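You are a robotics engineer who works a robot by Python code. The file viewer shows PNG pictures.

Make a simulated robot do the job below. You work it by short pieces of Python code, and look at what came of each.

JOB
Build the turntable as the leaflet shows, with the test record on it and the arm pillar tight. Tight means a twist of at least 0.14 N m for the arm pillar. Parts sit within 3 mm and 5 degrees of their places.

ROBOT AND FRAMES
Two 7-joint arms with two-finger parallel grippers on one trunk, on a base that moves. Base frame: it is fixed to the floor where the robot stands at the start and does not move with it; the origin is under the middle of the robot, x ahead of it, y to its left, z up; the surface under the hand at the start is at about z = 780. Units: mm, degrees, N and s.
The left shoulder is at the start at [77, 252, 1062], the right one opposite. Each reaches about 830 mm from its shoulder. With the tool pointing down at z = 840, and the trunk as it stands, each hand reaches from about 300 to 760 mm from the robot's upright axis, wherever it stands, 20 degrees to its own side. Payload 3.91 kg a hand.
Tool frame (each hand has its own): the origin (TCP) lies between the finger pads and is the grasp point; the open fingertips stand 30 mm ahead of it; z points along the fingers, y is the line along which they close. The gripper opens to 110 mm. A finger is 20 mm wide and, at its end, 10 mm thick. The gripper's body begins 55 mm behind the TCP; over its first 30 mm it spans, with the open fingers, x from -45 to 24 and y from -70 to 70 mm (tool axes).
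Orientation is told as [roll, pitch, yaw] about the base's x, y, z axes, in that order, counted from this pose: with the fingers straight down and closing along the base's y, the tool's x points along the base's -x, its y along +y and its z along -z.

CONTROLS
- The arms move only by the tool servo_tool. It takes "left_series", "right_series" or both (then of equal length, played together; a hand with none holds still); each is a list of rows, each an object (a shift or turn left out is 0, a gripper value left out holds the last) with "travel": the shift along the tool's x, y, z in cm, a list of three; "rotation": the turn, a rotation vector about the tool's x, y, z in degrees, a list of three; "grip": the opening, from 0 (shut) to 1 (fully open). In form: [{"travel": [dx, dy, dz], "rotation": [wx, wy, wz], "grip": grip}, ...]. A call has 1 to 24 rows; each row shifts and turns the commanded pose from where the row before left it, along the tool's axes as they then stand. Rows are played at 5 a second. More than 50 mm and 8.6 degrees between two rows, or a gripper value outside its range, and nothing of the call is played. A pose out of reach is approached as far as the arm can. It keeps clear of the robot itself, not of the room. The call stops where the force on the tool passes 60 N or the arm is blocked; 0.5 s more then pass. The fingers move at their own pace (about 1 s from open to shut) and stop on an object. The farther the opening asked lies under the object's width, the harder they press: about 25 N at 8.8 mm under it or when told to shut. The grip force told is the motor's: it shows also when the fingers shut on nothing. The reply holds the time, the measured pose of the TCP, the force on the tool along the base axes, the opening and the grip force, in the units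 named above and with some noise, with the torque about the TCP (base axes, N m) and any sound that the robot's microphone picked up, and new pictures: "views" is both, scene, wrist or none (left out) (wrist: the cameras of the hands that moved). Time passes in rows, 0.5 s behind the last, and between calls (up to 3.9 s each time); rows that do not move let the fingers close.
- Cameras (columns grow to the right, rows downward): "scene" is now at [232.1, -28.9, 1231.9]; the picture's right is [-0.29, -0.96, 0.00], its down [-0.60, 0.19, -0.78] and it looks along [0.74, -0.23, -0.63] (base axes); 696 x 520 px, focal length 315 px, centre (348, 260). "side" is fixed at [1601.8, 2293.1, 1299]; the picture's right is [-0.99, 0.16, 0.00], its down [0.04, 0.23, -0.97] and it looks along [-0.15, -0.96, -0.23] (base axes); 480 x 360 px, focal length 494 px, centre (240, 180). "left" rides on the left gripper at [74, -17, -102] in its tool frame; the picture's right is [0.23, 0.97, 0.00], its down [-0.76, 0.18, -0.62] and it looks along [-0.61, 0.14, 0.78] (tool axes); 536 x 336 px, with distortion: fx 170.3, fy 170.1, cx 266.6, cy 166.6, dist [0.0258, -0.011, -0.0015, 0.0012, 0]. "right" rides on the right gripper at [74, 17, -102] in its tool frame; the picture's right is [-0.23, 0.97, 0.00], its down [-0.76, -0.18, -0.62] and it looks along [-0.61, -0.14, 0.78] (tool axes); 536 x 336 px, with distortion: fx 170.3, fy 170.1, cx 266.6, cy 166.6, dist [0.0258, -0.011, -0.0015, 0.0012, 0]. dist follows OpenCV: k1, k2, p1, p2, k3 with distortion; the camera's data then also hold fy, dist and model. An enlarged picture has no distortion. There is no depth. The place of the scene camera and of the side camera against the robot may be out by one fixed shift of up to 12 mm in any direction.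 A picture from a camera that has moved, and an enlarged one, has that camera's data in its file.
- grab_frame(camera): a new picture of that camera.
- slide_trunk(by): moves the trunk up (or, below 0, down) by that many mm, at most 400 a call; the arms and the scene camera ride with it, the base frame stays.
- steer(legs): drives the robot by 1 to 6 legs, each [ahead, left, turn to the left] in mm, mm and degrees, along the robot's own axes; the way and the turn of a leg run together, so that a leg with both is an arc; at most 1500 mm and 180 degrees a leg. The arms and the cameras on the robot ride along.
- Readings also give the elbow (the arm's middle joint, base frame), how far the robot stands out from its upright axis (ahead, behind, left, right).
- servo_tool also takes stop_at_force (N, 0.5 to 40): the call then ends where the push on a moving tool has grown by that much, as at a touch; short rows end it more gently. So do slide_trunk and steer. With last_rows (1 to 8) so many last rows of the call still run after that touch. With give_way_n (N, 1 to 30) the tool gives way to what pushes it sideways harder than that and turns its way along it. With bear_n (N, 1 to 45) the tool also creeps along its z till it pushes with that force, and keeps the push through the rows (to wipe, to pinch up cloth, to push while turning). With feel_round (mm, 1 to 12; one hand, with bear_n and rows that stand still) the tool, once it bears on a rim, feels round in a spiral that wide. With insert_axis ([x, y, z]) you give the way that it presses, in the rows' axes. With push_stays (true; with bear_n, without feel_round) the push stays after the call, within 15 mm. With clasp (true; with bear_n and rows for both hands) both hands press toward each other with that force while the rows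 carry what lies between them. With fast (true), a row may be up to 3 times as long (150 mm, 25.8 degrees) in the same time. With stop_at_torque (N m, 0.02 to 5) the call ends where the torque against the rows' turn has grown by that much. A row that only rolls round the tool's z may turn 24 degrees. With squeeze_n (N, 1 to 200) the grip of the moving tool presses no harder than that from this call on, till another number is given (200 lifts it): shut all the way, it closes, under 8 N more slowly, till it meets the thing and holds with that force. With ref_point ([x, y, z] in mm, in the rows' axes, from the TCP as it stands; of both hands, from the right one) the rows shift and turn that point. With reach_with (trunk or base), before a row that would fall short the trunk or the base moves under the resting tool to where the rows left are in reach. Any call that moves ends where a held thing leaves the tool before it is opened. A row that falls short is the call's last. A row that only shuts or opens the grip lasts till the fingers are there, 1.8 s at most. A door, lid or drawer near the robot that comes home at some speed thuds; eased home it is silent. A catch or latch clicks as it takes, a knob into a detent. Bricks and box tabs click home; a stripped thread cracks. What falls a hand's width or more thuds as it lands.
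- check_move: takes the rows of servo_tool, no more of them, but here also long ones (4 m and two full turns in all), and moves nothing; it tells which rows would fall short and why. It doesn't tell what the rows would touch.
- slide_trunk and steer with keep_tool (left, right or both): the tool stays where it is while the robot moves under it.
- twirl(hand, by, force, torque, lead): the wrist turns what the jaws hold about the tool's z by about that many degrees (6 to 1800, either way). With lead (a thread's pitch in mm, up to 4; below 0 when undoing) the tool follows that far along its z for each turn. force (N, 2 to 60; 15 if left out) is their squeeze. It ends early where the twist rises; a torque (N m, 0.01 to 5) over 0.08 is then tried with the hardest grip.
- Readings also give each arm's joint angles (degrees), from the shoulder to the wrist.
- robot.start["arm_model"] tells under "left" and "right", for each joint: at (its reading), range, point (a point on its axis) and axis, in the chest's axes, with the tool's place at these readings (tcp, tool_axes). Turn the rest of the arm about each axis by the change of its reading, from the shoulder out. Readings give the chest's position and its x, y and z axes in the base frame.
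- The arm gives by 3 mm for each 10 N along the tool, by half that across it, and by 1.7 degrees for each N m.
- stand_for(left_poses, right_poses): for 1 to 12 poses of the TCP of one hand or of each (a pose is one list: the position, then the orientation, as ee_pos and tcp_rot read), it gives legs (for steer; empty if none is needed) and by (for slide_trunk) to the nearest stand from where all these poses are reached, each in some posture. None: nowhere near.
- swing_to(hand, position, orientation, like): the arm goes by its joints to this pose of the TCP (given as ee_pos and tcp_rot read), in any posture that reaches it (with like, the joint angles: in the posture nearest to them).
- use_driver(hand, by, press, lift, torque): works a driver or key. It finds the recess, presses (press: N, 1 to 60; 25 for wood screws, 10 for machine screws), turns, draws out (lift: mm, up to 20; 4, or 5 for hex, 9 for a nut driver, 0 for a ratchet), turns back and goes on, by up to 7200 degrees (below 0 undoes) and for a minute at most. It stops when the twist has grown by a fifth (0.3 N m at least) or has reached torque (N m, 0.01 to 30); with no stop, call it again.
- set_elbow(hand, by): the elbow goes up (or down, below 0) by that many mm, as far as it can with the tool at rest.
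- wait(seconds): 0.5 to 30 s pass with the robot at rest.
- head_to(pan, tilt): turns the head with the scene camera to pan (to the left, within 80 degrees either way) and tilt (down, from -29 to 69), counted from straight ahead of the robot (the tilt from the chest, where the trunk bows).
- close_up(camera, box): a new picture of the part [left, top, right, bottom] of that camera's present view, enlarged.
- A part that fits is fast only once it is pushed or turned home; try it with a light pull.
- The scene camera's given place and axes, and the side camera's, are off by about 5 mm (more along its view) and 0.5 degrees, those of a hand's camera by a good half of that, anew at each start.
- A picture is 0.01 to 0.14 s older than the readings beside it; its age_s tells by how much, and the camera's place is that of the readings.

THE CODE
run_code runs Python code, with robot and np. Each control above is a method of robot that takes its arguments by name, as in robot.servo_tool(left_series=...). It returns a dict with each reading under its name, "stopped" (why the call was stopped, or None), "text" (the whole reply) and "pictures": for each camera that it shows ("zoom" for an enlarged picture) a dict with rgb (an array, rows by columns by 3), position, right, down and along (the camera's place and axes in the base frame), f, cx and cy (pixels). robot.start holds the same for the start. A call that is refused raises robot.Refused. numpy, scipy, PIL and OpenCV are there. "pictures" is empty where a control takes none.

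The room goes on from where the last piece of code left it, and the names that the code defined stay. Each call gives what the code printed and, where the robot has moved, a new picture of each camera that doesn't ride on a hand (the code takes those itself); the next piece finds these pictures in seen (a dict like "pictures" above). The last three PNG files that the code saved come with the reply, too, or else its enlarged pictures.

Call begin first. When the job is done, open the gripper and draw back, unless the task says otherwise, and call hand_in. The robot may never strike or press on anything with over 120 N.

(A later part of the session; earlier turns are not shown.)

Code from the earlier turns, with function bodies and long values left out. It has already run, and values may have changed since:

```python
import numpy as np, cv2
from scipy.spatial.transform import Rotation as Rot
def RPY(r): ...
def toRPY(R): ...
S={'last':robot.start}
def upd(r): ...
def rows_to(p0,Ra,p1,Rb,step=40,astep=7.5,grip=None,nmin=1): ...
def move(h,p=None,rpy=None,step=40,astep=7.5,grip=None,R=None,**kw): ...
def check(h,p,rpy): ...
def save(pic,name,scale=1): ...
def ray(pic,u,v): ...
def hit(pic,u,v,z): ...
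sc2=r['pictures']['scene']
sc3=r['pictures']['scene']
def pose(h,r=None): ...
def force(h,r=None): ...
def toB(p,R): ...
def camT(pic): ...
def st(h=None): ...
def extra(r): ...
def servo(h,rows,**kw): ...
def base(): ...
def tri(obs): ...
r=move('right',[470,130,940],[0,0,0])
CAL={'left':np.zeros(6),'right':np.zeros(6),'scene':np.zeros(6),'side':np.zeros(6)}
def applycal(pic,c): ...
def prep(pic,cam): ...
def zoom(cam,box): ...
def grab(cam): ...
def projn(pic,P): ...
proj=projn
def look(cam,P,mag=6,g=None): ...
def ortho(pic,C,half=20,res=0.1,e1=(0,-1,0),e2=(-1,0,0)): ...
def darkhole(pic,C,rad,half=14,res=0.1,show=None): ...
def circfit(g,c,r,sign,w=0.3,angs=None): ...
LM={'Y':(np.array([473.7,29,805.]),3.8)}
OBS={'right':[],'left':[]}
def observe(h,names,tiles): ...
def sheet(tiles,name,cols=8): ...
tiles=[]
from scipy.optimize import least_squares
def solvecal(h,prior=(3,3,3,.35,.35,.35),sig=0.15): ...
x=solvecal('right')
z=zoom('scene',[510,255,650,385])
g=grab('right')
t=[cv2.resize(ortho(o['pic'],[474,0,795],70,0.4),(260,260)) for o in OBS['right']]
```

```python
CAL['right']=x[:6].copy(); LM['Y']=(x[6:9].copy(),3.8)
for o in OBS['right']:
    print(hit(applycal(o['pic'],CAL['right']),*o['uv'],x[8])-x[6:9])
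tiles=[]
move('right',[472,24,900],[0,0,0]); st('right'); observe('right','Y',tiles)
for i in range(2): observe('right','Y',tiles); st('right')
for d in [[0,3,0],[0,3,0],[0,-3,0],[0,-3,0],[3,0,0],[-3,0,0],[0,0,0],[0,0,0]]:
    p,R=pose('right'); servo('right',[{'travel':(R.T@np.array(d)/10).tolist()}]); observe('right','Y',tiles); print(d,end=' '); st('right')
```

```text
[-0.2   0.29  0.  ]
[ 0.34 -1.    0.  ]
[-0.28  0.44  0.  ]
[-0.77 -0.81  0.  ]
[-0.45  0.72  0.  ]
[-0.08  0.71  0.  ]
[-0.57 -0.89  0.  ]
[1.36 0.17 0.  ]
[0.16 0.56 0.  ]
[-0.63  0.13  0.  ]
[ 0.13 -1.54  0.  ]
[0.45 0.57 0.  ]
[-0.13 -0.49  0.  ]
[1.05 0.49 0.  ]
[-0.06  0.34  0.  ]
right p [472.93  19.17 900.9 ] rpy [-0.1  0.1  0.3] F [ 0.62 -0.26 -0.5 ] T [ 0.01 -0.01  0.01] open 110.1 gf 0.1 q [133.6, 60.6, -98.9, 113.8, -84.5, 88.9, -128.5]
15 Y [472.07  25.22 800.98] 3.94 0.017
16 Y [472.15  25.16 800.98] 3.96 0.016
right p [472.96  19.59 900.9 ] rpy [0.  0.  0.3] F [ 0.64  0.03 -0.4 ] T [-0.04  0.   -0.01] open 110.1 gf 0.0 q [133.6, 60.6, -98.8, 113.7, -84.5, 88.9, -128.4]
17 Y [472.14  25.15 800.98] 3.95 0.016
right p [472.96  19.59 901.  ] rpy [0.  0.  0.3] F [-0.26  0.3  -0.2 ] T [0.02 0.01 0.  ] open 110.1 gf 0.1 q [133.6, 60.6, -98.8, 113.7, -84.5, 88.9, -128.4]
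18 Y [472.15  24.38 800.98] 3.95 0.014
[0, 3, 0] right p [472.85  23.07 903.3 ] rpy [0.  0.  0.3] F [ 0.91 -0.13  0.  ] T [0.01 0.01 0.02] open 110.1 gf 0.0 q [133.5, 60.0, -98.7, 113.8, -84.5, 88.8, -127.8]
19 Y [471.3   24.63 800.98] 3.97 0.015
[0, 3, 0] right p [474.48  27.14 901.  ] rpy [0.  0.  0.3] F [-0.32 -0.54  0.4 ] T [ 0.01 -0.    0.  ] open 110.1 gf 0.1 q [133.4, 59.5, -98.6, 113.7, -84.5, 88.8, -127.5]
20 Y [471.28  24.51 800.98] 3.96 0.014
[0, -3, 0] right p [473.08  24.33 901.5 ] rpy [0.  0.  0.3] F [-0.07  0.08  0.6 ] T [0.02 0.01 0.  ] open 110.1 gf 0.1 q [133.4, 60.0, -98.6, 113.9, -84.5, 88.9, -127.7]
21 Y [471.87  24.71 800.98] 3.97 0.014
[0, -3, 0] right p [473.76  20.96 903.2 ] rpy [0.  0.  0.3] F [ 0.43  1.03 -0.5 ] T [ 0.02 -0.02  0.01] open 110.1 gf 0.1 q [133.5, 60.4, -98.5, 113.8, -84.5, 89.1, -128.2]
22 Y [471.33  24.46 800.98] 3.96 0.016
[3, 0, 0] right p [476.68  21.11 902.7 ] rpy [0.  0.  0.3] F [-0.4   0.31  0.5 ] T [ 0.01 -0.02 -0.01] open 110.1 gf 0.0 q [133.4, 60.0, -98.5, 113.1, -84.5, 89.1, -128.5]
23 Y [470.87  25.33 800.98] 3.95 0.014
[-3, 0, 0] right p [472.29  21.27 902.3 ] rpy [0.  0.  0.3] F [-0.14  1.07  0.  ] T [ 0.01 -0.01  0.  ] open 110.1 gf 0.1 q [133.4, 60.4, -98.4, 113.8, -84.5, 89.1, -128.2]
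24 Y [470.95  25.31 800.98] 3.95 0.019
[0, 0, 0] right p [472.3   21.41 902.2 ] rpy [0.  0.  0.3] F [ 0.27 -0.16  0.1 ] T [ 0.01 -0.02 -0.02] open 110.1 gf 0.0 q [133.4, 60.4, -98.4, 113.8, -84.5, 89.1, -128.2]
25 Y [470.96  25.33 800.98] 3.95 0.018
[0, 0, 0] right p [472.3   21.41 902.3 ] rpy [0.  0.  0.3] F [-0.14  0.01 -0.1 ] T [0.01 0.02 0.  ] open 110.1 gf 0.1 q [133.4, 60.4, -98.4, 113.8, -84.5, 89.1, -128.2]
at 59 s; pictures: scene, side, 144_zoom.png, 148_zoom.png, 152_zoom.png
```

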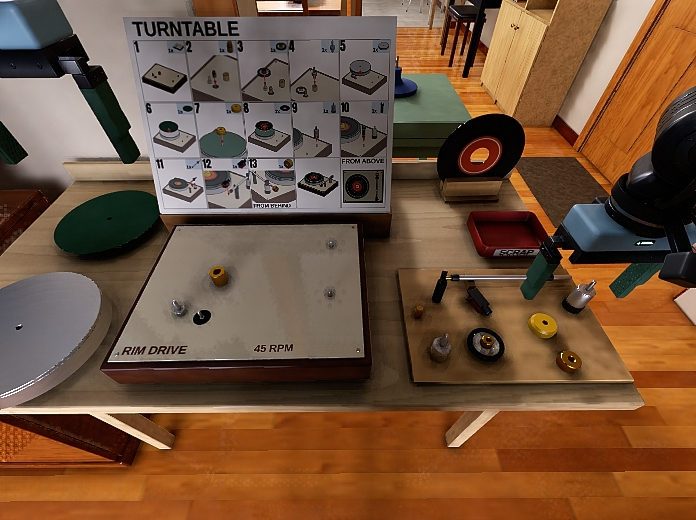

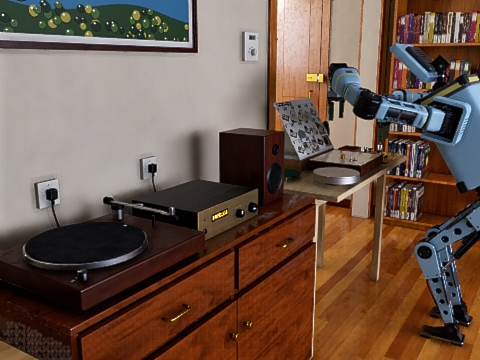

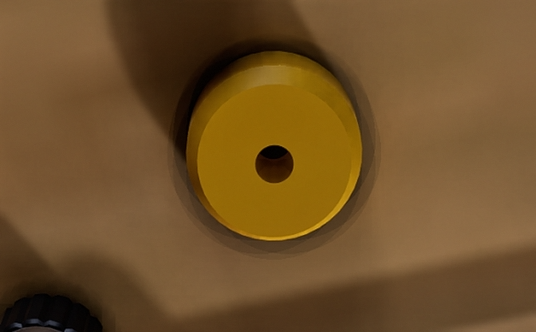

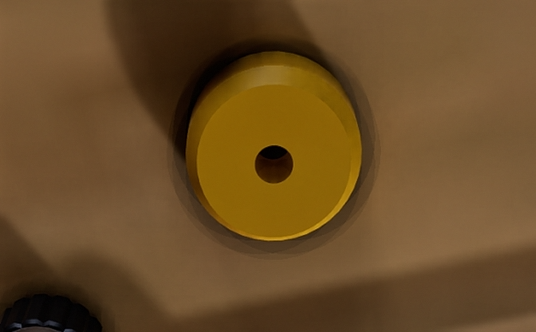

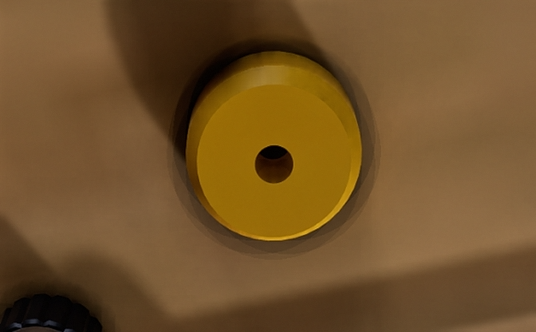

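```python
CMD={}
def sync(h): CMD[h]=pose(h)
sync('left'); CMD['right']=(np.array([473.3,21,902.2]),RPY([0,0,0.3]))
def integ(h,rows):
    p,R=CMD[h]; p=p.copy()
    for w in rows:
        p=p+R@(np.array(w.get('travel',[0,0,0]),float)*10); R=R@Rot.from_rotvec(np.radians(w.get('rotation',[0,0,0]))).as_matrix()
    CMD[h]=(p,R)
def servo(h,rows,**kw):
    r=None
    for i in range(0,len(rows),24):
        r=upd(robot.servo_tool(**{h+'_series':rows[i:i+24]},**kw)); extra(r); integ(h,rows[i:i+24])
        short='out of reach' in r['text']
        if r['stopped'] or short or any(k in kw for k in('bear_n','give_way_n','ref_point')): sync(h)
        if r['stopped'] or short: break
    p,R=pose(h); e=np.linalg.norm(p-CMD[h][0]); ea=np.degrees(np.linalg.norm(Rot.from_matrix(R.T@CMD[h][1]).as_rotvec()))
    if e>4 or ea>1.5: print('  !! cmd-meas',CMD[h][0]-p,ea)
    return r
def move(h,p=None,rpy=None,step=40,astep=7.5,grip=None,R=None,nmin=1,**kw):
    p0,Ra=CMD[h]
    p1=p0 if p is None else np.array(p,float)
    Rb=R if R is not None else (Ra if rpy is None else RPY(rpy))
    return servo(h,rows_to(p0,Ra,p1,Rb,step,astep,grip,nmin),**kw)
def rel(h,d,**kw): return move(h,CMD[h][0]+np.array(d,float),**kw)
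def grip(h,mm,**kw): return servo(h,[{'grip':float(np.clip(mm/110,0,1))}],**kw)
def check(h,p,rpy=None,R=None):
    p0,Ra=CMD[h]
    r=robot.check_move(**{h+'_series':rows_to(p0,Ra,np.array(p,float),RPY(rpy) if R is None else R,step=100,astep=20)})
    print(r['text']); return r
def T2W(h,t,r=None):
    p,R=pose(h,r); return p+R@np.array(t,float)
FING={'right':[],'left':[]}
move('right',[440,300,960],[0,0,0]); st('right')
tiles=[]
for op in [110,60,20]:
    grip('right',op); upd(robot.wait(seconds=0.5)); o=S['last']['right_opening']; g=grab('right')
    for s in (-1,1):
        z=look('right',T2W('right',[0,s*(o/2+2),25]),g=g); FING['right'].append(dict(pic=z,op=o,s=s,pose=pose('right')))
        im=z['rgb'].copy()
        im=(255*(im/255.)**0.6).astype(np.uint8)
        for t in [[10,s*o/2,30],[-10,s*o/2,30],[10,s*o/2,0],[-10,s*o/2,0],[10,s*(o/2+10),30]]:
            uv=proj(z,T2W('right',t)); cv2.circle(im,(int(uv[0]),int(uv[1])),2,(255,0,0),-1)
        tiles.append(cv2.resize(im,(536,336)))
sheet(tiles,'sh',2)
```

```text
right p [439.83 300.06 958.2 ] rpy [ 0.1  0.  -0.4] F [ 0.09  0.21 -0.4 ] T [ 0.02  0.01 -0.01] open 110.1 gf 0.0 q [137.4, 18.1, -92.7, 105.7, -75.3, 88.1, -93.6]
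at 65 s; pictures: scene, side, sh.png
```

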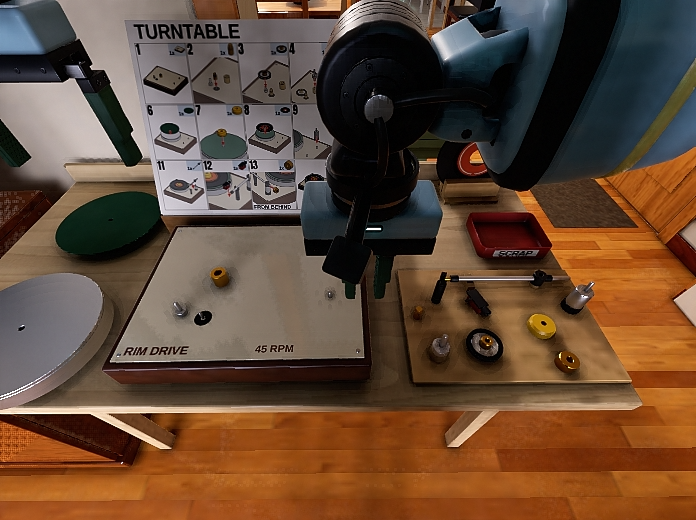

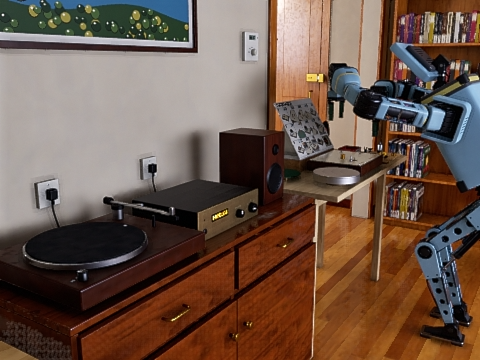

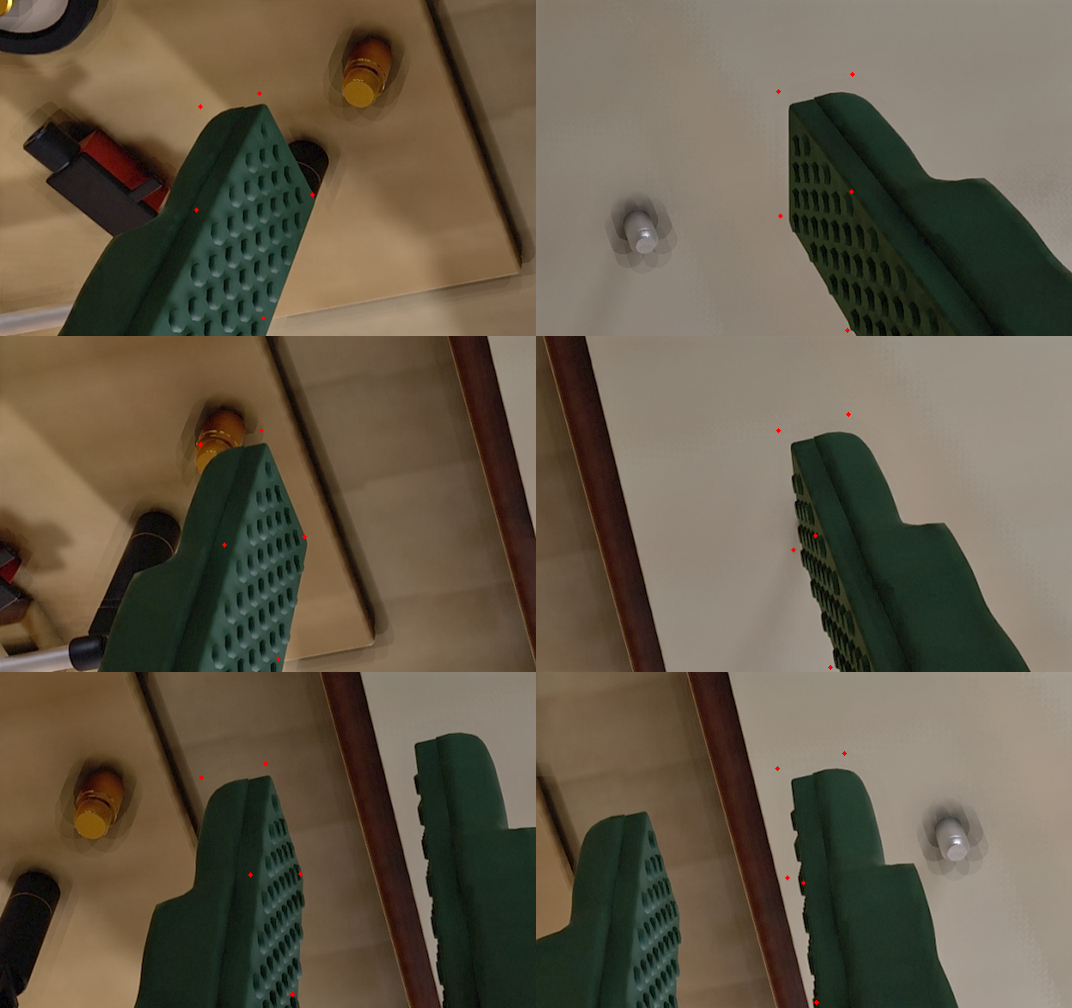

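```python
FP={'right':[(0,1,264,104.5),(0,-1,313.5,196),(1,1,253.5,104.5),(1,-1,254,222),(2,1,267,107),(2,-1,307,204),(3,1,255.5,107),(4,1,271,104),(5,1,255.5,107)]}
for o in OBS['right']:
    o['zplane']=o['P'][2]; o['dist0']=o['pic']['position'][2]-o['P'][2]
def solvecal2(h,sig=0.6,wprior=(8.5,2),padprior=(0.5,0.7),zprior=(30,1.0)):
    obs=OBS[h]; names=sorted({o['n'] for o in obs})
    def res(x):
        out=[];c=x[:6];w,zt,pad=x[6:9]
        for o in obs:
            X=x[9+4*names.index(o['n']):][:4]; pc=applycal(o['pic'],c); oo,d=ray(pc,*o['uv'])
            out+=list(np.cross(X[:3]-oo,d)/sig)
            out.append((o['r']*(oo[2]-X[2])/o['dist0']-X[3])/0.03)
        for i,sx,u,v in FP[h]:
            f=FING[h][i];pc=applycal(f['pic'],c);H,W=pc['rgb'].shape[:2]
            p,R=f['pose'];X=p+R@np.array([sx*w,f['s']*(f['op']/2+pad),zt])
            oo,d=ray(pc,u*W/536,v*H/336); out+=list(np.cross(X-oo,d)/0.25)
        return np.r_[out,c/np.array([2,2,3.5,.35,.35,.35]),(w-wprior[0])/wprior[1],(zt-zprior[0])/zprior[1],(pad-padprior[0])/padprior[1]]
    s=least_squares(res,np.r_[np.zeros(6),8.5,30,0.5,np.concatenate([np.r_[LM[n][0],LM[n][1]] for n in names])])
    sd=np.sqrt(np.diag(np.linalg.inv(s.jac.T@s.jac)))
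    print('x',s.x,'\nsd',sd); k=4*len(obs)
    print('res',np.linalg.norm(s.fun[:k].reshape(-1,4)[:,:3],axis=1)*sig); print('fres',np.linalg.norm(s.fun[k:-9].reshape(-1,3),axis=1)*.25)
    return s.x
OBS['right']=[o for i,o in enumerate(OBS['right']) if i not in(16,17,24,25)]
x=solvecal2('right')
```

```text
x [ -2.54  -1.84  -6.73  -0.27   0.16   0.44   9.29  29.66   0.51 471.2   24.15 800.19   3.96] 
sd [0.42 0.69 0.76 0.16 0.14 0.09 0.11 0.7  0.16 0.18 0.17 0.69 0.02]
res [0.44 1.36 0.1  1.41 0.85 0.84 0.97 1.4  0.96 0.5  1.71 0.41 0.36 0.86 0.79 0.8  0.56 0.25 0.28 0.32 0.28 1.01]
fres [0.06 0.33 0.09 0.38 0.11 0.08 0.12 0.1  0.25]
at 65 s; pictures: none, as the robot has not moved
```

```python
CAL['right']=x[:6].copy(); LM['Y']=(x[9:12].copy(),3.96)
s3=prep(sc3,'scene')
G={'motor':hit(s3,202,317,838),'idlerpost':hit(s3,178,311,838),'bearing':hit(s3,220,280,838),'reststud':hit(s3,330,295,838),'pillarstud':hit(s3,331,245,838)}
print(G)
V={}
def views(h,names,dz=10,mag=6):
    upd(robot.wait(seconds=0.6)); g=grab(h); t=[]
    for n in names:
        z=look(h,G[n]+[0,0,dz],g=g,mag=mag); V.setdefault(n,[]).append(z); t.append(cv2.resize(z['rgb'],(536,336)))
    return t
grip('right',110)
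tiles=[]
for p,rpy in [([490,530,915],[0,0,0]),([490,530,915],[0,0,-70]),([490,530,915],[0,0,70])]:
    move('right',p,rpy); st('right'); tiles+=views('right',['motor','idlerpost','bearing'])
sheet(tiles,'sh',3)
```

```text
{'motor': array([470.06, 525.96, 838.  ]), 'idlerpost': array([480.43, 562.88, 838.  ]), 'bearing': array([535.71, 517.79, 838.  ]), 'reststud': array([505.09, 348.15, 838.  ]), 'pillarstud': array([608.9 , 348.94, 838.  ])}
  >> right hand out of reach, approached as far as the arm can: row 5 (row 5: the arm would meet the robot's body; short by 27.0 mm and 0.0 degrees)
right p [477.81 461.99 928.7 ] rpy [-0.1 -0.2 -0.4] F [-0.73  0.69  0.5 ] T [-0.05  0.01 -0.02] open 109.4 gf 0.2 q [133.2, -11.3, -94.5, 69.9, -77.5, 87.6, -100.1]
  >> right hand out of reach, approached as far as the arm can: row 2 (row 2: the arm would meet the robot's body; short by 3.0 mm and 3.0 degrees)
right p [480.95 474.53 925.1 ] rpy [  0.    0.1 -11.2] F [-0.01 -0.14  0.3 ] T [-0.   -0.01  0.01] open 109.4 gf 0.1 q [125.6, -13.9, -83.5, 66.2, -89.3, 96.5, -89.3]
  >> right hand out of reach, approached as far as the arm can: row 1 (row 1: the arm would meet the robot's body; short by 5.0 mm and 7.0 degrees)
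right p [481.02 474.46 925.3 ] rpy [ -0.1   0.2 -11.1] F [-0.51  0.89 -0.1 ] T [-0.01  0.02 -0.02] open 109.4 gf 0.0 q [125.6, -13.9, -83.6, 66.3, -89.3, 96.5, -89.4]
at 71 s; pictures: scene, side, sh.png
```

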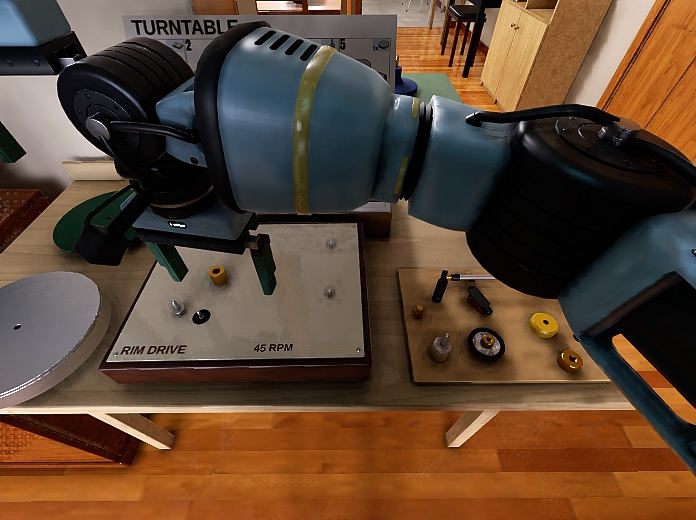

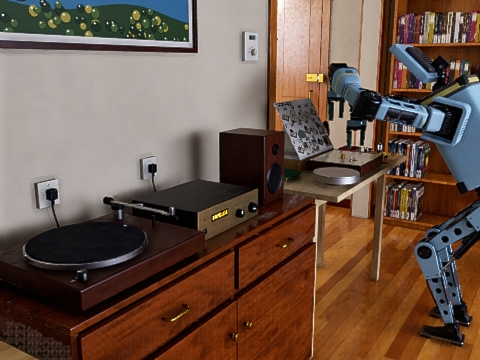

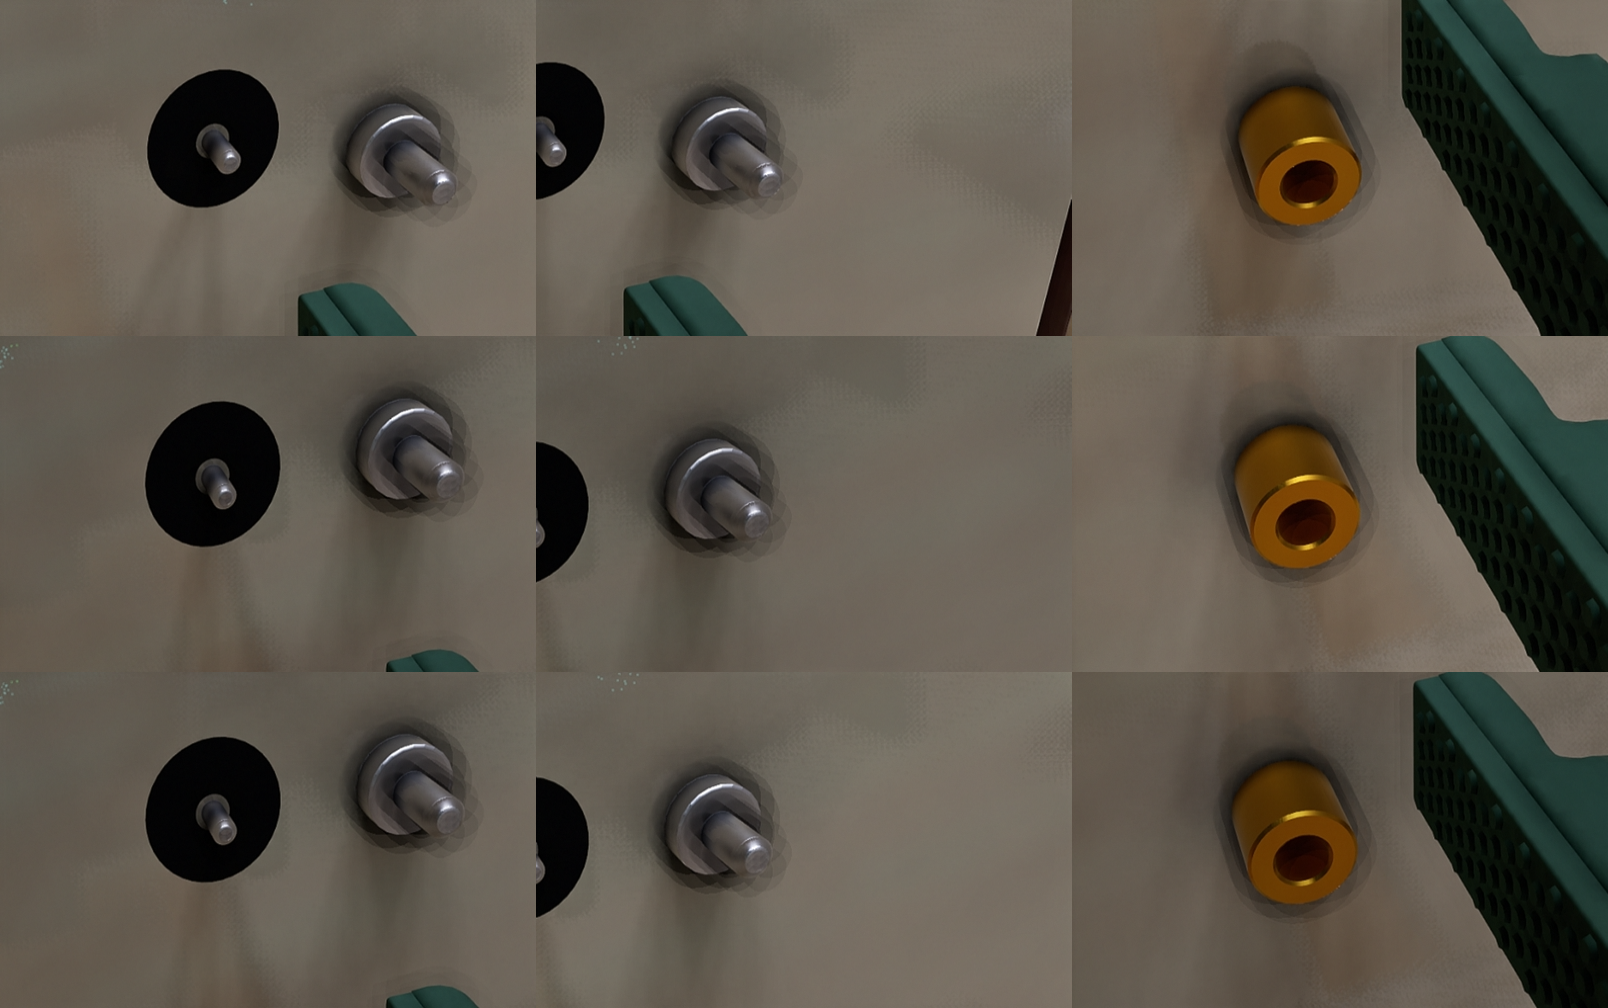

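```python
move('right',[470,250,960],[0,0,0]); st('right')
s2=prep(sc2,'scene')
for n,uv,zz in [('sideboard floor corner',(275,345),0),('sideboard floor far',(187,228),0),('top corner front',(232,197),740),('top back',(345,157),740),('speaker base',(261,172),740),('speaker base2',(309,159),740),('leg',(296,356),0),('chair',(125,230),0)]:
    print(n,hit(s2,*uv,zz))
for n,uv,zz in [('leg L',(168,447),0),('leg R',(452,446),0)]: print(n,hit(s3,*uv,zz))
def P6(p,rpy=None,R=None):
    a,b=toB(p,RPY(rpy) if R is None else R); return a+b
r=robot.stand_for(right_poses=[P6([480,563,880],[0,0,0]),P6([480,563,930],[0,0,0]),P6([535,518,930],[0,0,0]),P6([440,120,820],[0,0,0]),P6([500,200,820],[0,0,0])]); print(r['text'])
```

```text
right p [468.04 252.36 960.3 ] rpy [ 0.2 -0.4 -0.1] F [ 0.16  0.27 -0.4 ] T [ 0.02  0.01 -0.01] open 109.4 gf 0.0 q [124.8, 24.6, -79.2, 105.4, -84.4, 100.6, -99.1]
sideboard floor corner [ 444.29 1042.43    0.  ]
sideboard floor far [ 440.12 2271.19    0.  ]
top corner front [ 443.04 1093.6   740.  ]
top back [ 924.42 1120.02  740.  ]
speaker base [ 600.94 1203.97  740.  ]
speaker base2 [ 802.36 1193.38  740.  ]
leg [488.62 932.15   0.  ]
chair [ 102.15 2514.24    0.  ]
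leg L [483.84 932.62   0.  ]
leg R [473.  -31.5   0. ]
legs: [[75.0, 150.0, 0.0]]
by: 0.0
at 73 s; pictures: scene, side
```

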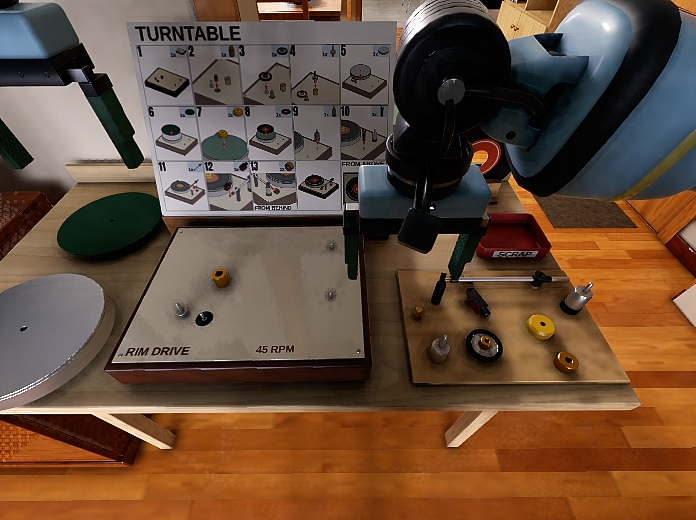

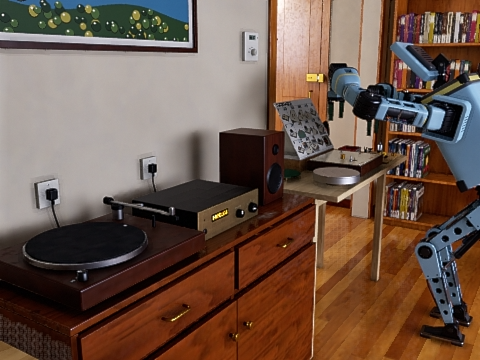

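```python
def steer(legs,**kw):
    r=upd(robot.steer(legs=legs,**kw)); extra(r); upd(robot.wait(seconds=0.5)); sync('left'); sync('right'); print('base',np.array(base())); return r
def goto(u,v,hd=0,**kw):
    bu,bv,bh=base(); c,s=np.cos(np.radians(bh)),np.sin(np.radians(bh)); du,dv=u-bu,v-bv
    return steer([[c*du+s*dv,-s*du+c*dv,hd-bh]],**kw)
goto(60,525)
V={}
tiles=[]
for p,rpy in [([490,530,915],[0,0,0]),([490,530,915],[0,0,-90]),([490,530,915],[0,0,60])]:
    move('right',p,rpy); st('right'); tiles+=views('right',['motor','idlerpost','bearing'])
sheet(tiles,'sh',3)
```

```text
base [ 63.09 518.07  -0.1 ]
right p [489.46 528.3  915.1 ] rpy [-0.2 -0.1 -0. ] F [-0.55  0.18  0.1 ] T [ 0.01 -0.02  0.01] open 109.4 gf 0.0 q [121.3, 12.3, -83.1, 103.4, -89.0, 97.0, -88.9]
right p [490.55 528.72 915.3 ] rpy [ -0.2  -0.1 -90.3] F [0.72 0.09 0.5 ] T [0.01 0.01 0.02] open 109.4 gf 0.2 q [121.0, 11.9, -82.7, 102.9, -89.0, 97.2, 1.1]
right p [490.15 529.04 915.4 ] rpy [-0.1 -0.2 60.2] F [ 0.12 -0.29  0.8 ] T [-0.01  0.01  0.02] open 109.4 gf 0.1 q [121.2, 12.0, -82.8, 103.3, -89.2, 96.9, -149.0]
at 86 s; pictures: scene, side, sh.png
```

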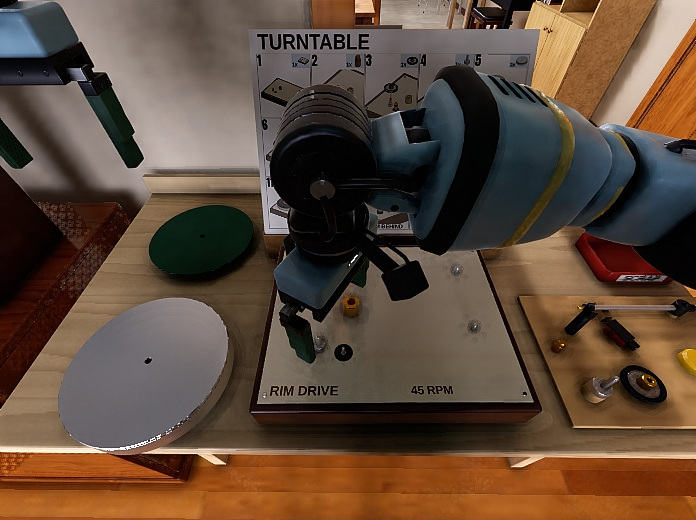

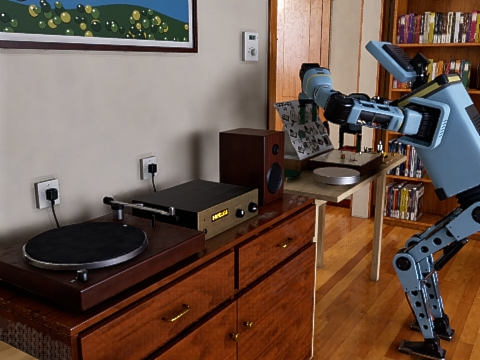

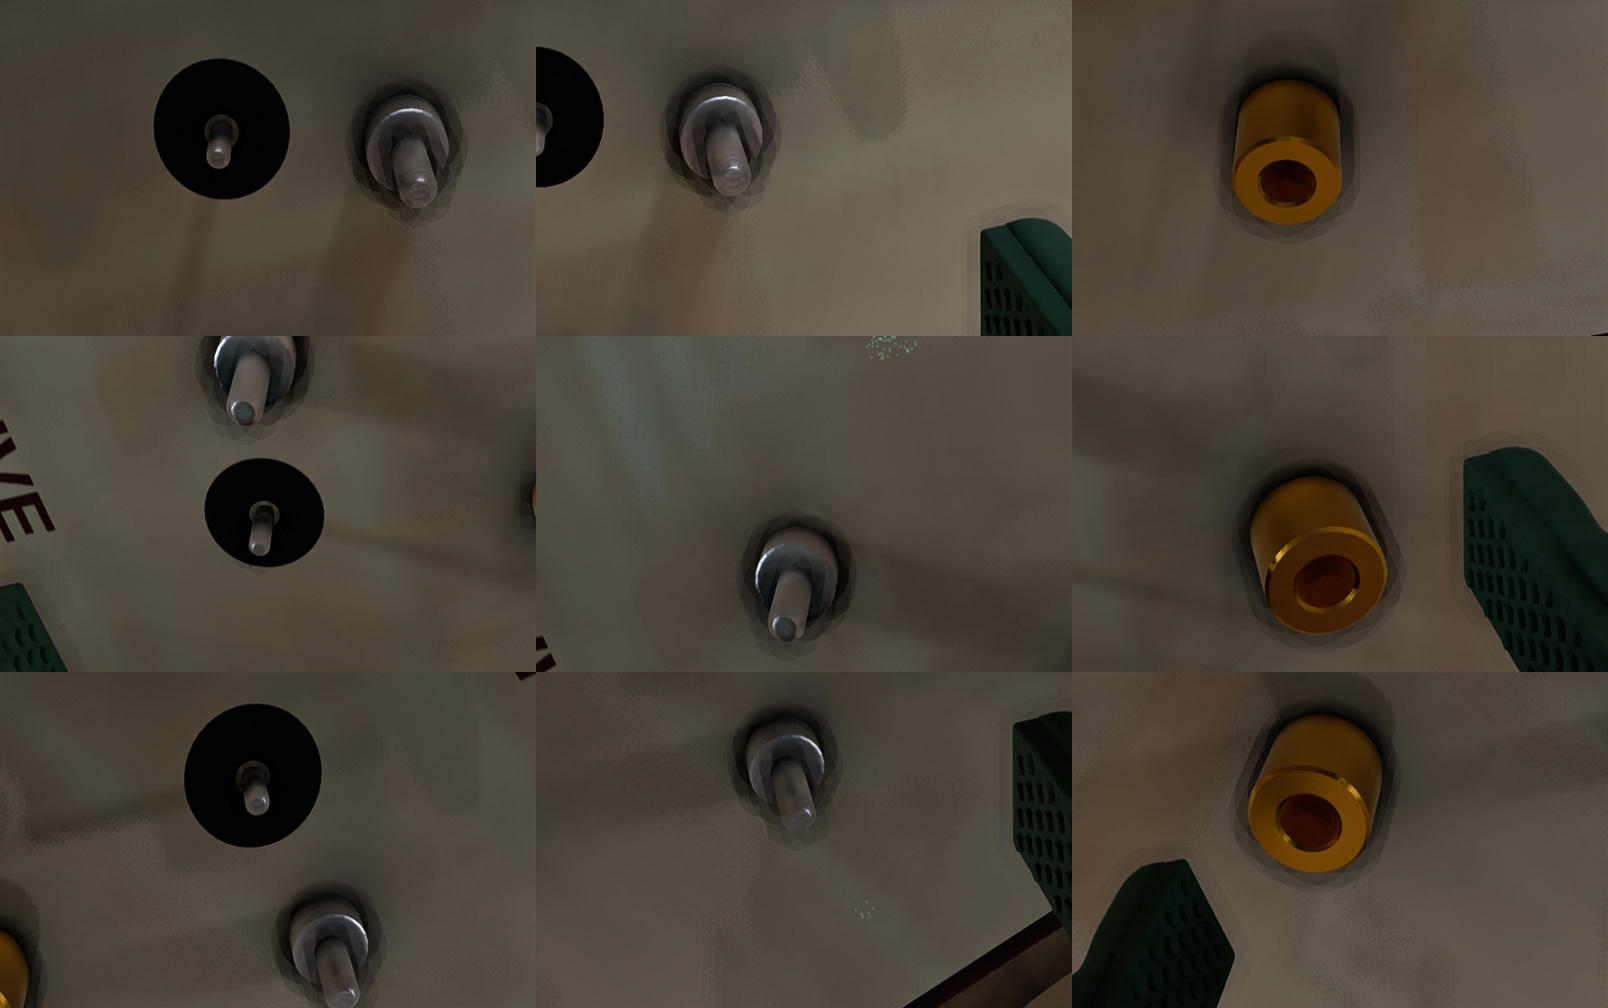

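```python
def px(pic,u,v): H,W=pic['rgb'].shape[:2]; return (pic,u*W/536,v*H/336)
tiles=[];ob=[]
for z in V['motor']:
    P,r_,e,o=darkhole(z,[470,526,833],12,half=25); print(P,r_,e); ob.append((z,*proj(z,P))); tiles.append(o)
Xm,e=tri(ob); print('disc',Xm,e)
for z in V['motor']:
    P,r_,e,o=darkhole(z,Xm,12,half=25); print(P,r_,e)
m=V['motor']; print('motor top',tri([px(m[0],218,157),px(m[1],259.5,547-336),px(m[2],257.5,803-672)]))
m=V['idlerpost']; print('idler top',tri([px(m[0],733-536,178),px(m[1],785-536,628-336),px(m[2],800-536,816-672)]))
print('idler shoulder',tri([px(m[0],721-536,137),px(m[1],795-536,582-336),px(m[2],786-536,770-672)]))
m=V['bearing']; print('bearing top',tri([px(m[0],1287-1072,184),px(m[1],1326-1072,582-336),px(m[2],1309-1072,822-672)]))
Xb=tri([px(m[0],1287-1072,184),px(m[1],1326-1072,582-336),px(m[2],1309-1072,822-672)])[0]
def grid(o,res,step=2):
    o=(255*(o/255.)**0.7).astype(np.uint8).copy(); n=o.shape[0]; c=(n-1)/2
    k=int(n/2*res/step)
    for i in range(-k,k+1):
        t=int(round(c+i*step/res)); L=8 if i%5==0 else 4
        cv2.line(o,(t,int(c)-L),(t,int(c)+L),(0,255,255),1); cv2.line(o,(int(c)-L,t),(int(c)+L,t),(0,255,255),1)
    return o
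tiles=[grid(ortho(z,Xb,20),.1) for z in m]+[grid(ortho(z,Xm,20),.1) for z in V['motor']]
sheet(tiles,'sh',3)
```

```text
[466.73 517.89 833.  ] 12.311877911612697 0.0025387100495983363
[465.51 516.33 833.  ] 12.274962489279327 0.0033699309568490324
[467.4  520.64 833.  ] 12.382933773020357 0.005440154904583494
disc [466.21 518.8  837.66] [0.9, 0.42, 0.69]
[465.35 518.5  837.66] 12.00710692703299 0.0033254048852519704
[466.6  518.62 837.66] 11.971844414073828 0.0034916499608158348
[466.67 519.36 837.66] 12.074917820249944 0.004912777955527048
motor top (array([466.2 , 518.75, 850.29]), [0.92, 0.42, 0.71])
idler top (array([474.29, 549.83, 863.64]), [0.87, 0.54, 0.64])
idler shoulder (array([474.47, 550.01, 844.84]), [1.1, 0.42, 0.89])
bearing top (array([530.16, 508.34, 859.17]), [0.69, 0.15, 0.59])
at 86 s; pictures: sh.png
```

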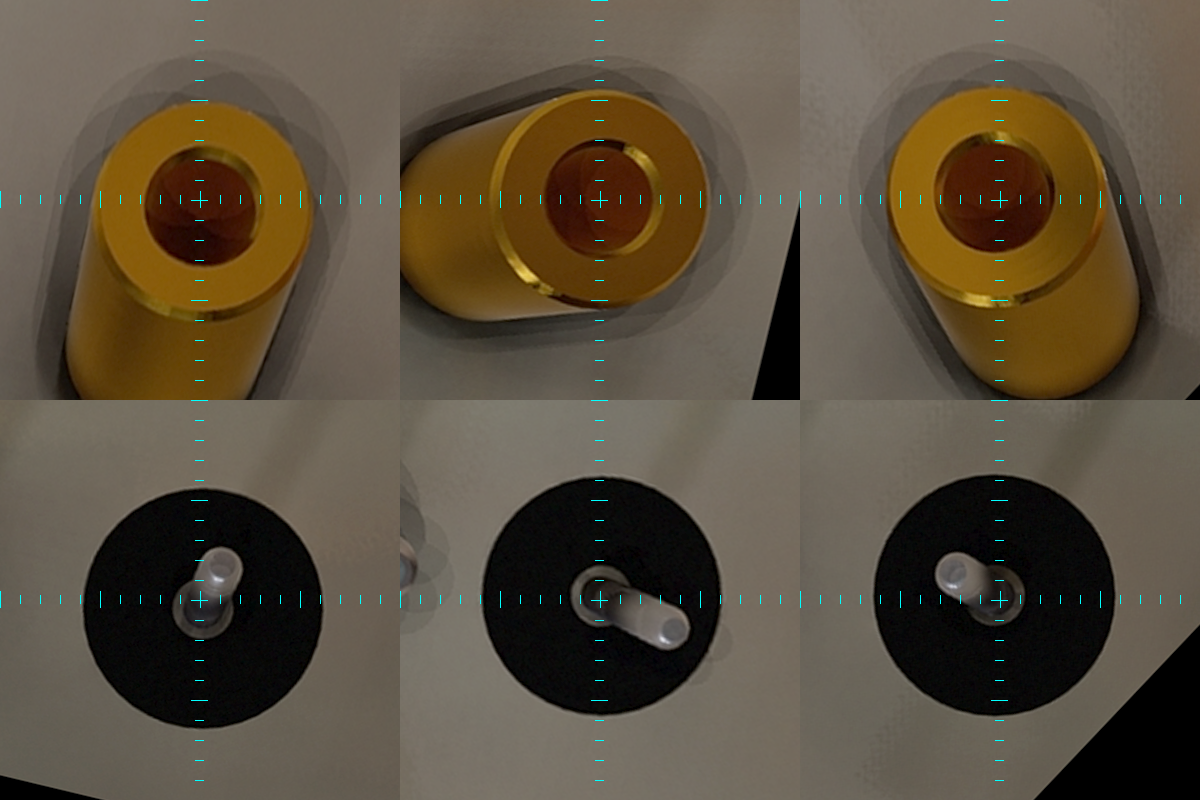

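```python
K={'motor':np.array([466.2,518.78,850.3]),'disc':Xm.copy(),'idlerpost':np.array([474.35,549.9,863.6]),'bearing':np.array([530.16,508.34,859.2])}
G.update(pulley=hit(s3,418,314,788),idler=hit(s3,486,344,792),spindle=hit(s3,440,350,800),rest=hit(s3,438,297,788))
print(G)
tiles=[]
move('right',[480,300,930],[0,0,0])
for p,rpy in [([470,170,900],[0,0,0]),([460,170,900],[0,0,-90]),([460,170,900],[0,0,-170])]:
    move('right',p,rpy); st('right'); tiles+=views('right',['pulley','idler','spindle'])
sheet(tiles,'sh',3)
```

```text
{'motor': array([470.06, 525.96, 838.  ]), 'idlerpost': array([480.43, 562.88, 838.  ]), 'bearing': array([535.71, 517.79, 838.  ]), 'reststud': array([505.09, 348.15, 838.  ]), 'pillarstud': array([608.9 , 348.94, 838.  ]), 'pulley': array([501.98, 210.17, 788.  ]), 'idler': array([446.83, 119.81, 792.  ]), 'spindle': array([434.53, 191.87, 800.  ]), 'rest': array([534.37, 171.56, 788.  ])}
  !! cmd-meas [0.34 3.08 2.6 ] 0.2236067750451136
right p [467.11 170.2  900.7 ] rpy [-0.2  0.  -0. ] F [ 0.35 -0.1   0.3 ] T [-0.03  0.01 -0.01] open 109.4 gf 0.0 q [112.4, 74.4, -75.1, 125.5, -88.8, 96.2, -129.2]
right p [459.79 169.8  899.5 ] rpy [ -0.1  -0.2 -90.1] F [-0.53 -0.46 -0.5 ] T [0.02 0.02 0.04] open 109.4 gf 0.1 q [113.9, 75.4, -75.8, 127.0, -87.9, 96.4, -38.4]
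right p [460.15 169.98 899.8 ] rpy [   0.1   -0.  -169.9] F [-0.05 -0.71  0.2 ] T [ 0.02  0.02 -0.02] open 109.4 gf 0.2 q [113.4, 75.4, -75.4, 127.1, -88.1, 96.4, 41.3]
at 97 s; pictures: scene, side, sh.png
```

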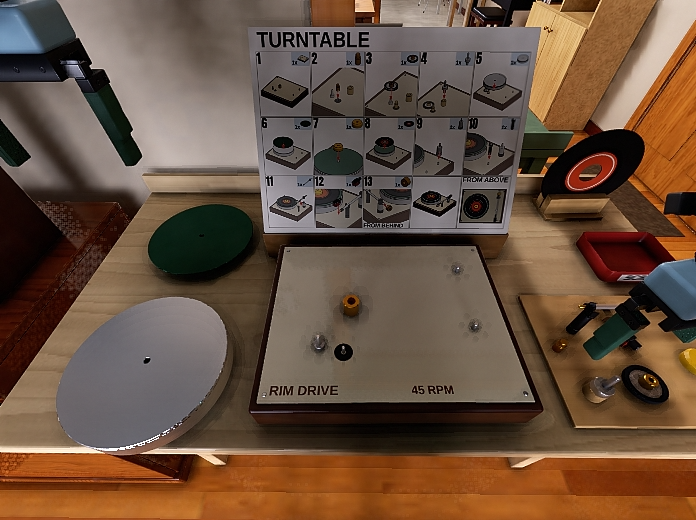

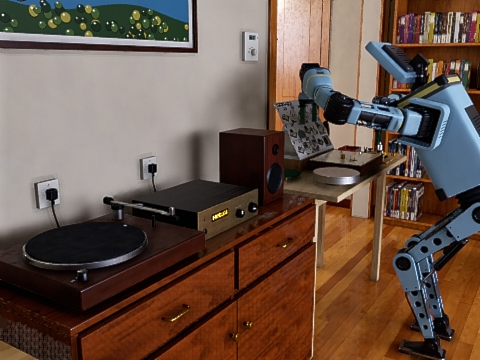

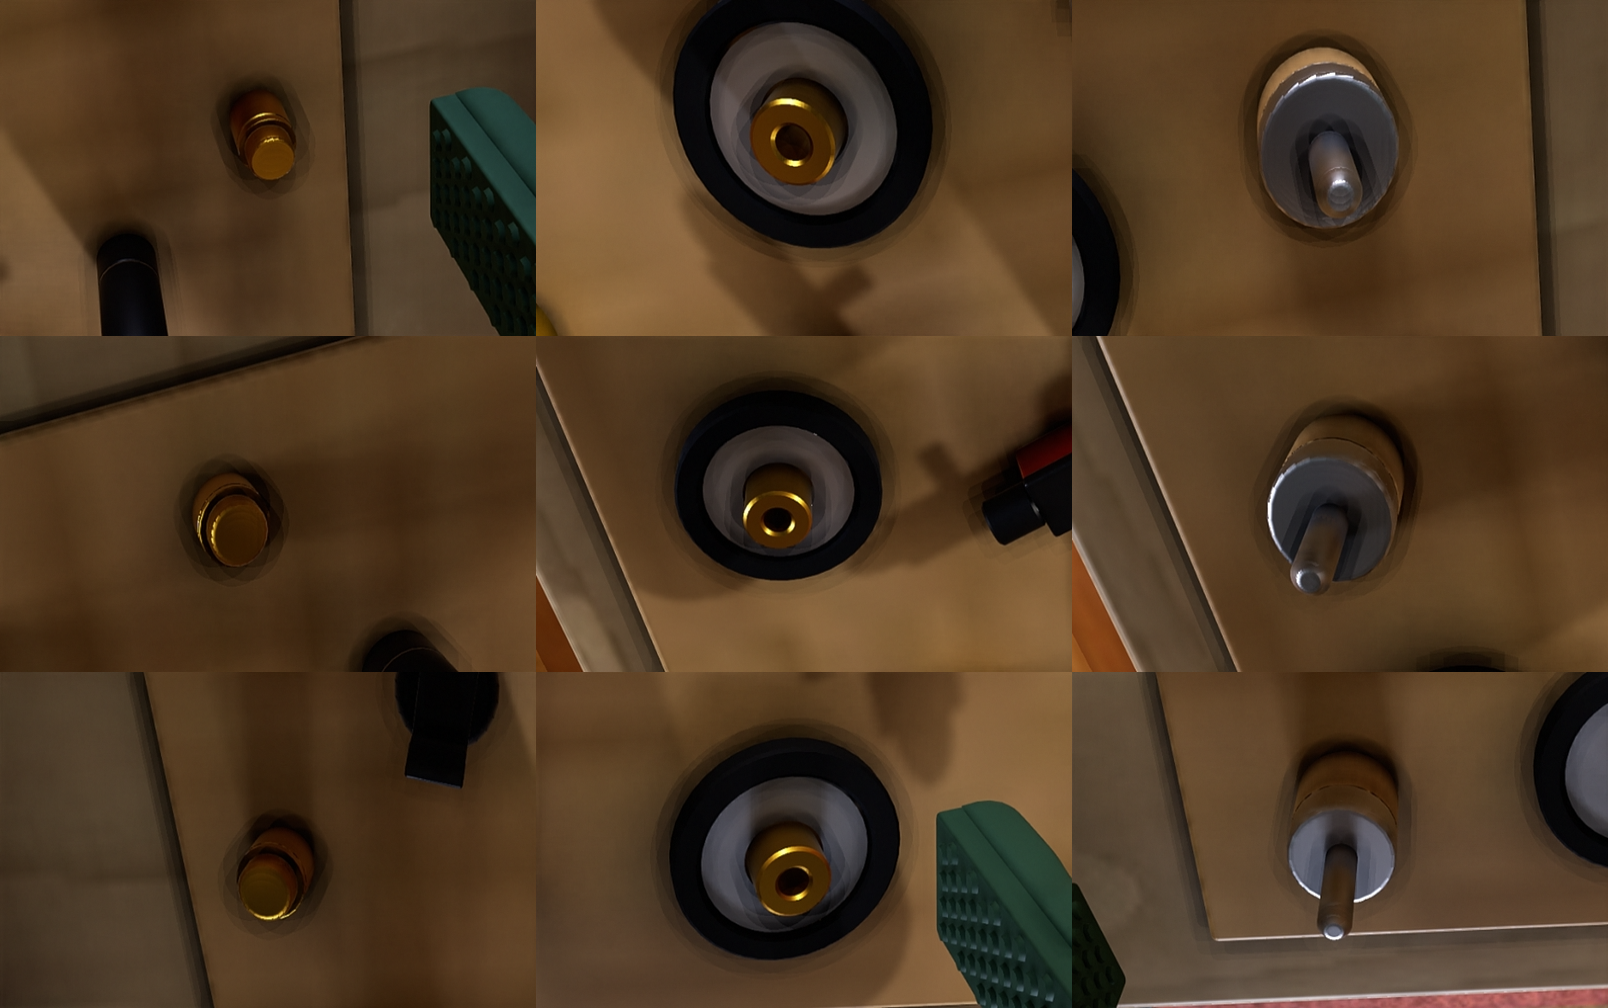

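```python
def tpx(V_,i,pts): return [px(V_[k],u-536*i,v-336*k) for k,(u,v) in enumerate(pts)]
K['pulley'],e=tri(tpx(V['pulley'],0,[(272.5,161),(240,531),(263,893)])); print(K['pulley'],e)
K['idler'],e=tri(tpx(V['idler'],1,[(793,144),(777.5,521),(793,882)])); print(K['idler'],e)
print('idler plate',tri(tpx(V['idler'],1,[(803.5,119),(778.5,490.5),(784,854)])))
K['spindle'],e=tri(tpx(V['spindle'],2,[(1341,191),(1309,579),(1333.5,932)])); print(K['spindle'],e)
print('collar',tri(tpx(V['spindle'],2,[(1330,150),(1333,519),(1342,857)])))
def side(pic,C,half=20,res=0.1):
    d=np.array(C,float)-pic['position']; d[2]=0; d/=np.linalg.norm(d); e1=np.cross(d,[0,0,1.])
    return ortho(pic,C,half,res,e1=e1,e2=(0,0,-1))
zs=zoom('scene',[540,300,656,410]); 
tiles=[grid(ortho(V[n][0],K[n],30,.15),.15) for n in['pulley','idler','spindle']]+[grid(side(V[n][k],K[n]-[0,0,15],30,.15),.15) for n,k in[('pulley',0),('idler',1),('spindle',2)]]
sheet(tiles,'sh',3)
```

```text
[495.36 209.82 809.64] [0.53, 0.46, 0.74]
[440.62 122.53 809.97] [0.63, 0.66, 0.87]
idler plate (array([440.3 , 121.86, 795.87]), [0.65, 0.75, 0.88])
[431.29 190.79 841.08] [0.74, 1.01, 0.84]
collar (array([431.66, 190.7 , 813.08]), [0.8, 1.18, 0.74])
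at 97 s; pictures: sh.png
```

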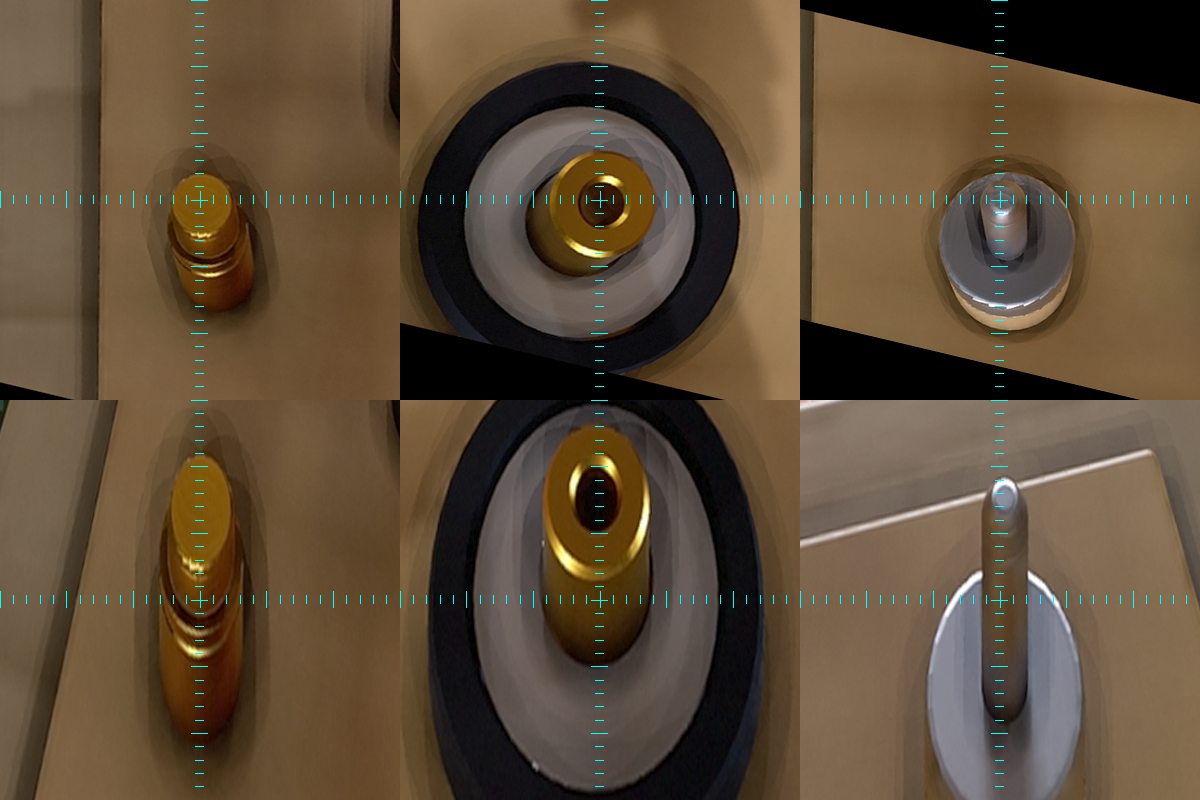

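```python
MOUNT={}
def getmount(h):
    ps=[];Rs=[]
    for f in FING[h]:
        p,R=f['pose'];pc=f['pic'];ps.append(R.T@(pc['position0']-p));Rs.append(R.T@np.c_[pc['right0'],pc['down0'],pc['along0']])
    U,_,Vt=np.linalg.svd(np.mean(Rs,0)); MOUNT[h]=(np.mean(ps,0),U@Vt); print(np.array(ps),MOUNT[h])
getmount('right')
def toolof(pic):
    mp,mR=MOUNT[pic['cam']]; U,_,Vt=np.linalg.svd(np.c_[pic['right0'],pic['down0'],pic['along0']]); R=U@Vt@mR.T
    return pic['position0']-R@mp,R
def intool(pic,X): p,R=toolof(pic); return R.T@(np.array(X,float)-p)
def fromtool(pic,t): p,R=toolof(pic); return p+R@np.array(t,float)
def settle(t=0.5): return upd(robot.wait(seconds=t))
P=K['pulley']
move('right',[P[0],P[1],880],[0,0,-90],grip=34/110); settle(); st('right')
move('right',[P[0],P[1],850]); settle(); st('right')
z=look('right',P); o1=grid(ortho(z,P,15,.05),.05,1)
print(intool(z,P))
save(np.hstack([o1,cv2.resize(z['rgb'],(960,600))]),'sh')
```

```text
[[  71.97   16.84 -102.18]
 [  71.97   16.84 -102.18]
 [  71.91   16.77 -102.28]
 [  71.91   16.77 -102.28]
 [  71.97   16.84 -102.18]
 [  71.97   16.84 -102.18]] (array([  71.95,   16.82, -102.21]), array([[-0.23, -0.76, -0.61],
       [ 0.97, -0.18, -0.14],
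       [-0.  , -0.62,  0.78]]))
right p [493.8  210.23 881.1 ] rpy [  0.   -0.3 -90.1] F [0.02 0.28 0.2 ] T [0.01 0.01 0.01] open 33.5 gf 0.1 q [111.0, 65.3, -77.1, 121.8, -92.4, 95.2, -34.2]
right p [493.92 210.86 848.9 ] rpy [  0.   -0.3 -90.1] F [0.26 0.62 1.6 ] T [-0.   -0.04 -0.01] open 33.5 gf 0.0 q [109.7, 65.5, -78.8, 122.0, -94.8, 92.7, -34.2]
[-1.41  0.81 40.62]
at 101 s; pictures: scene, side, sh.png
```

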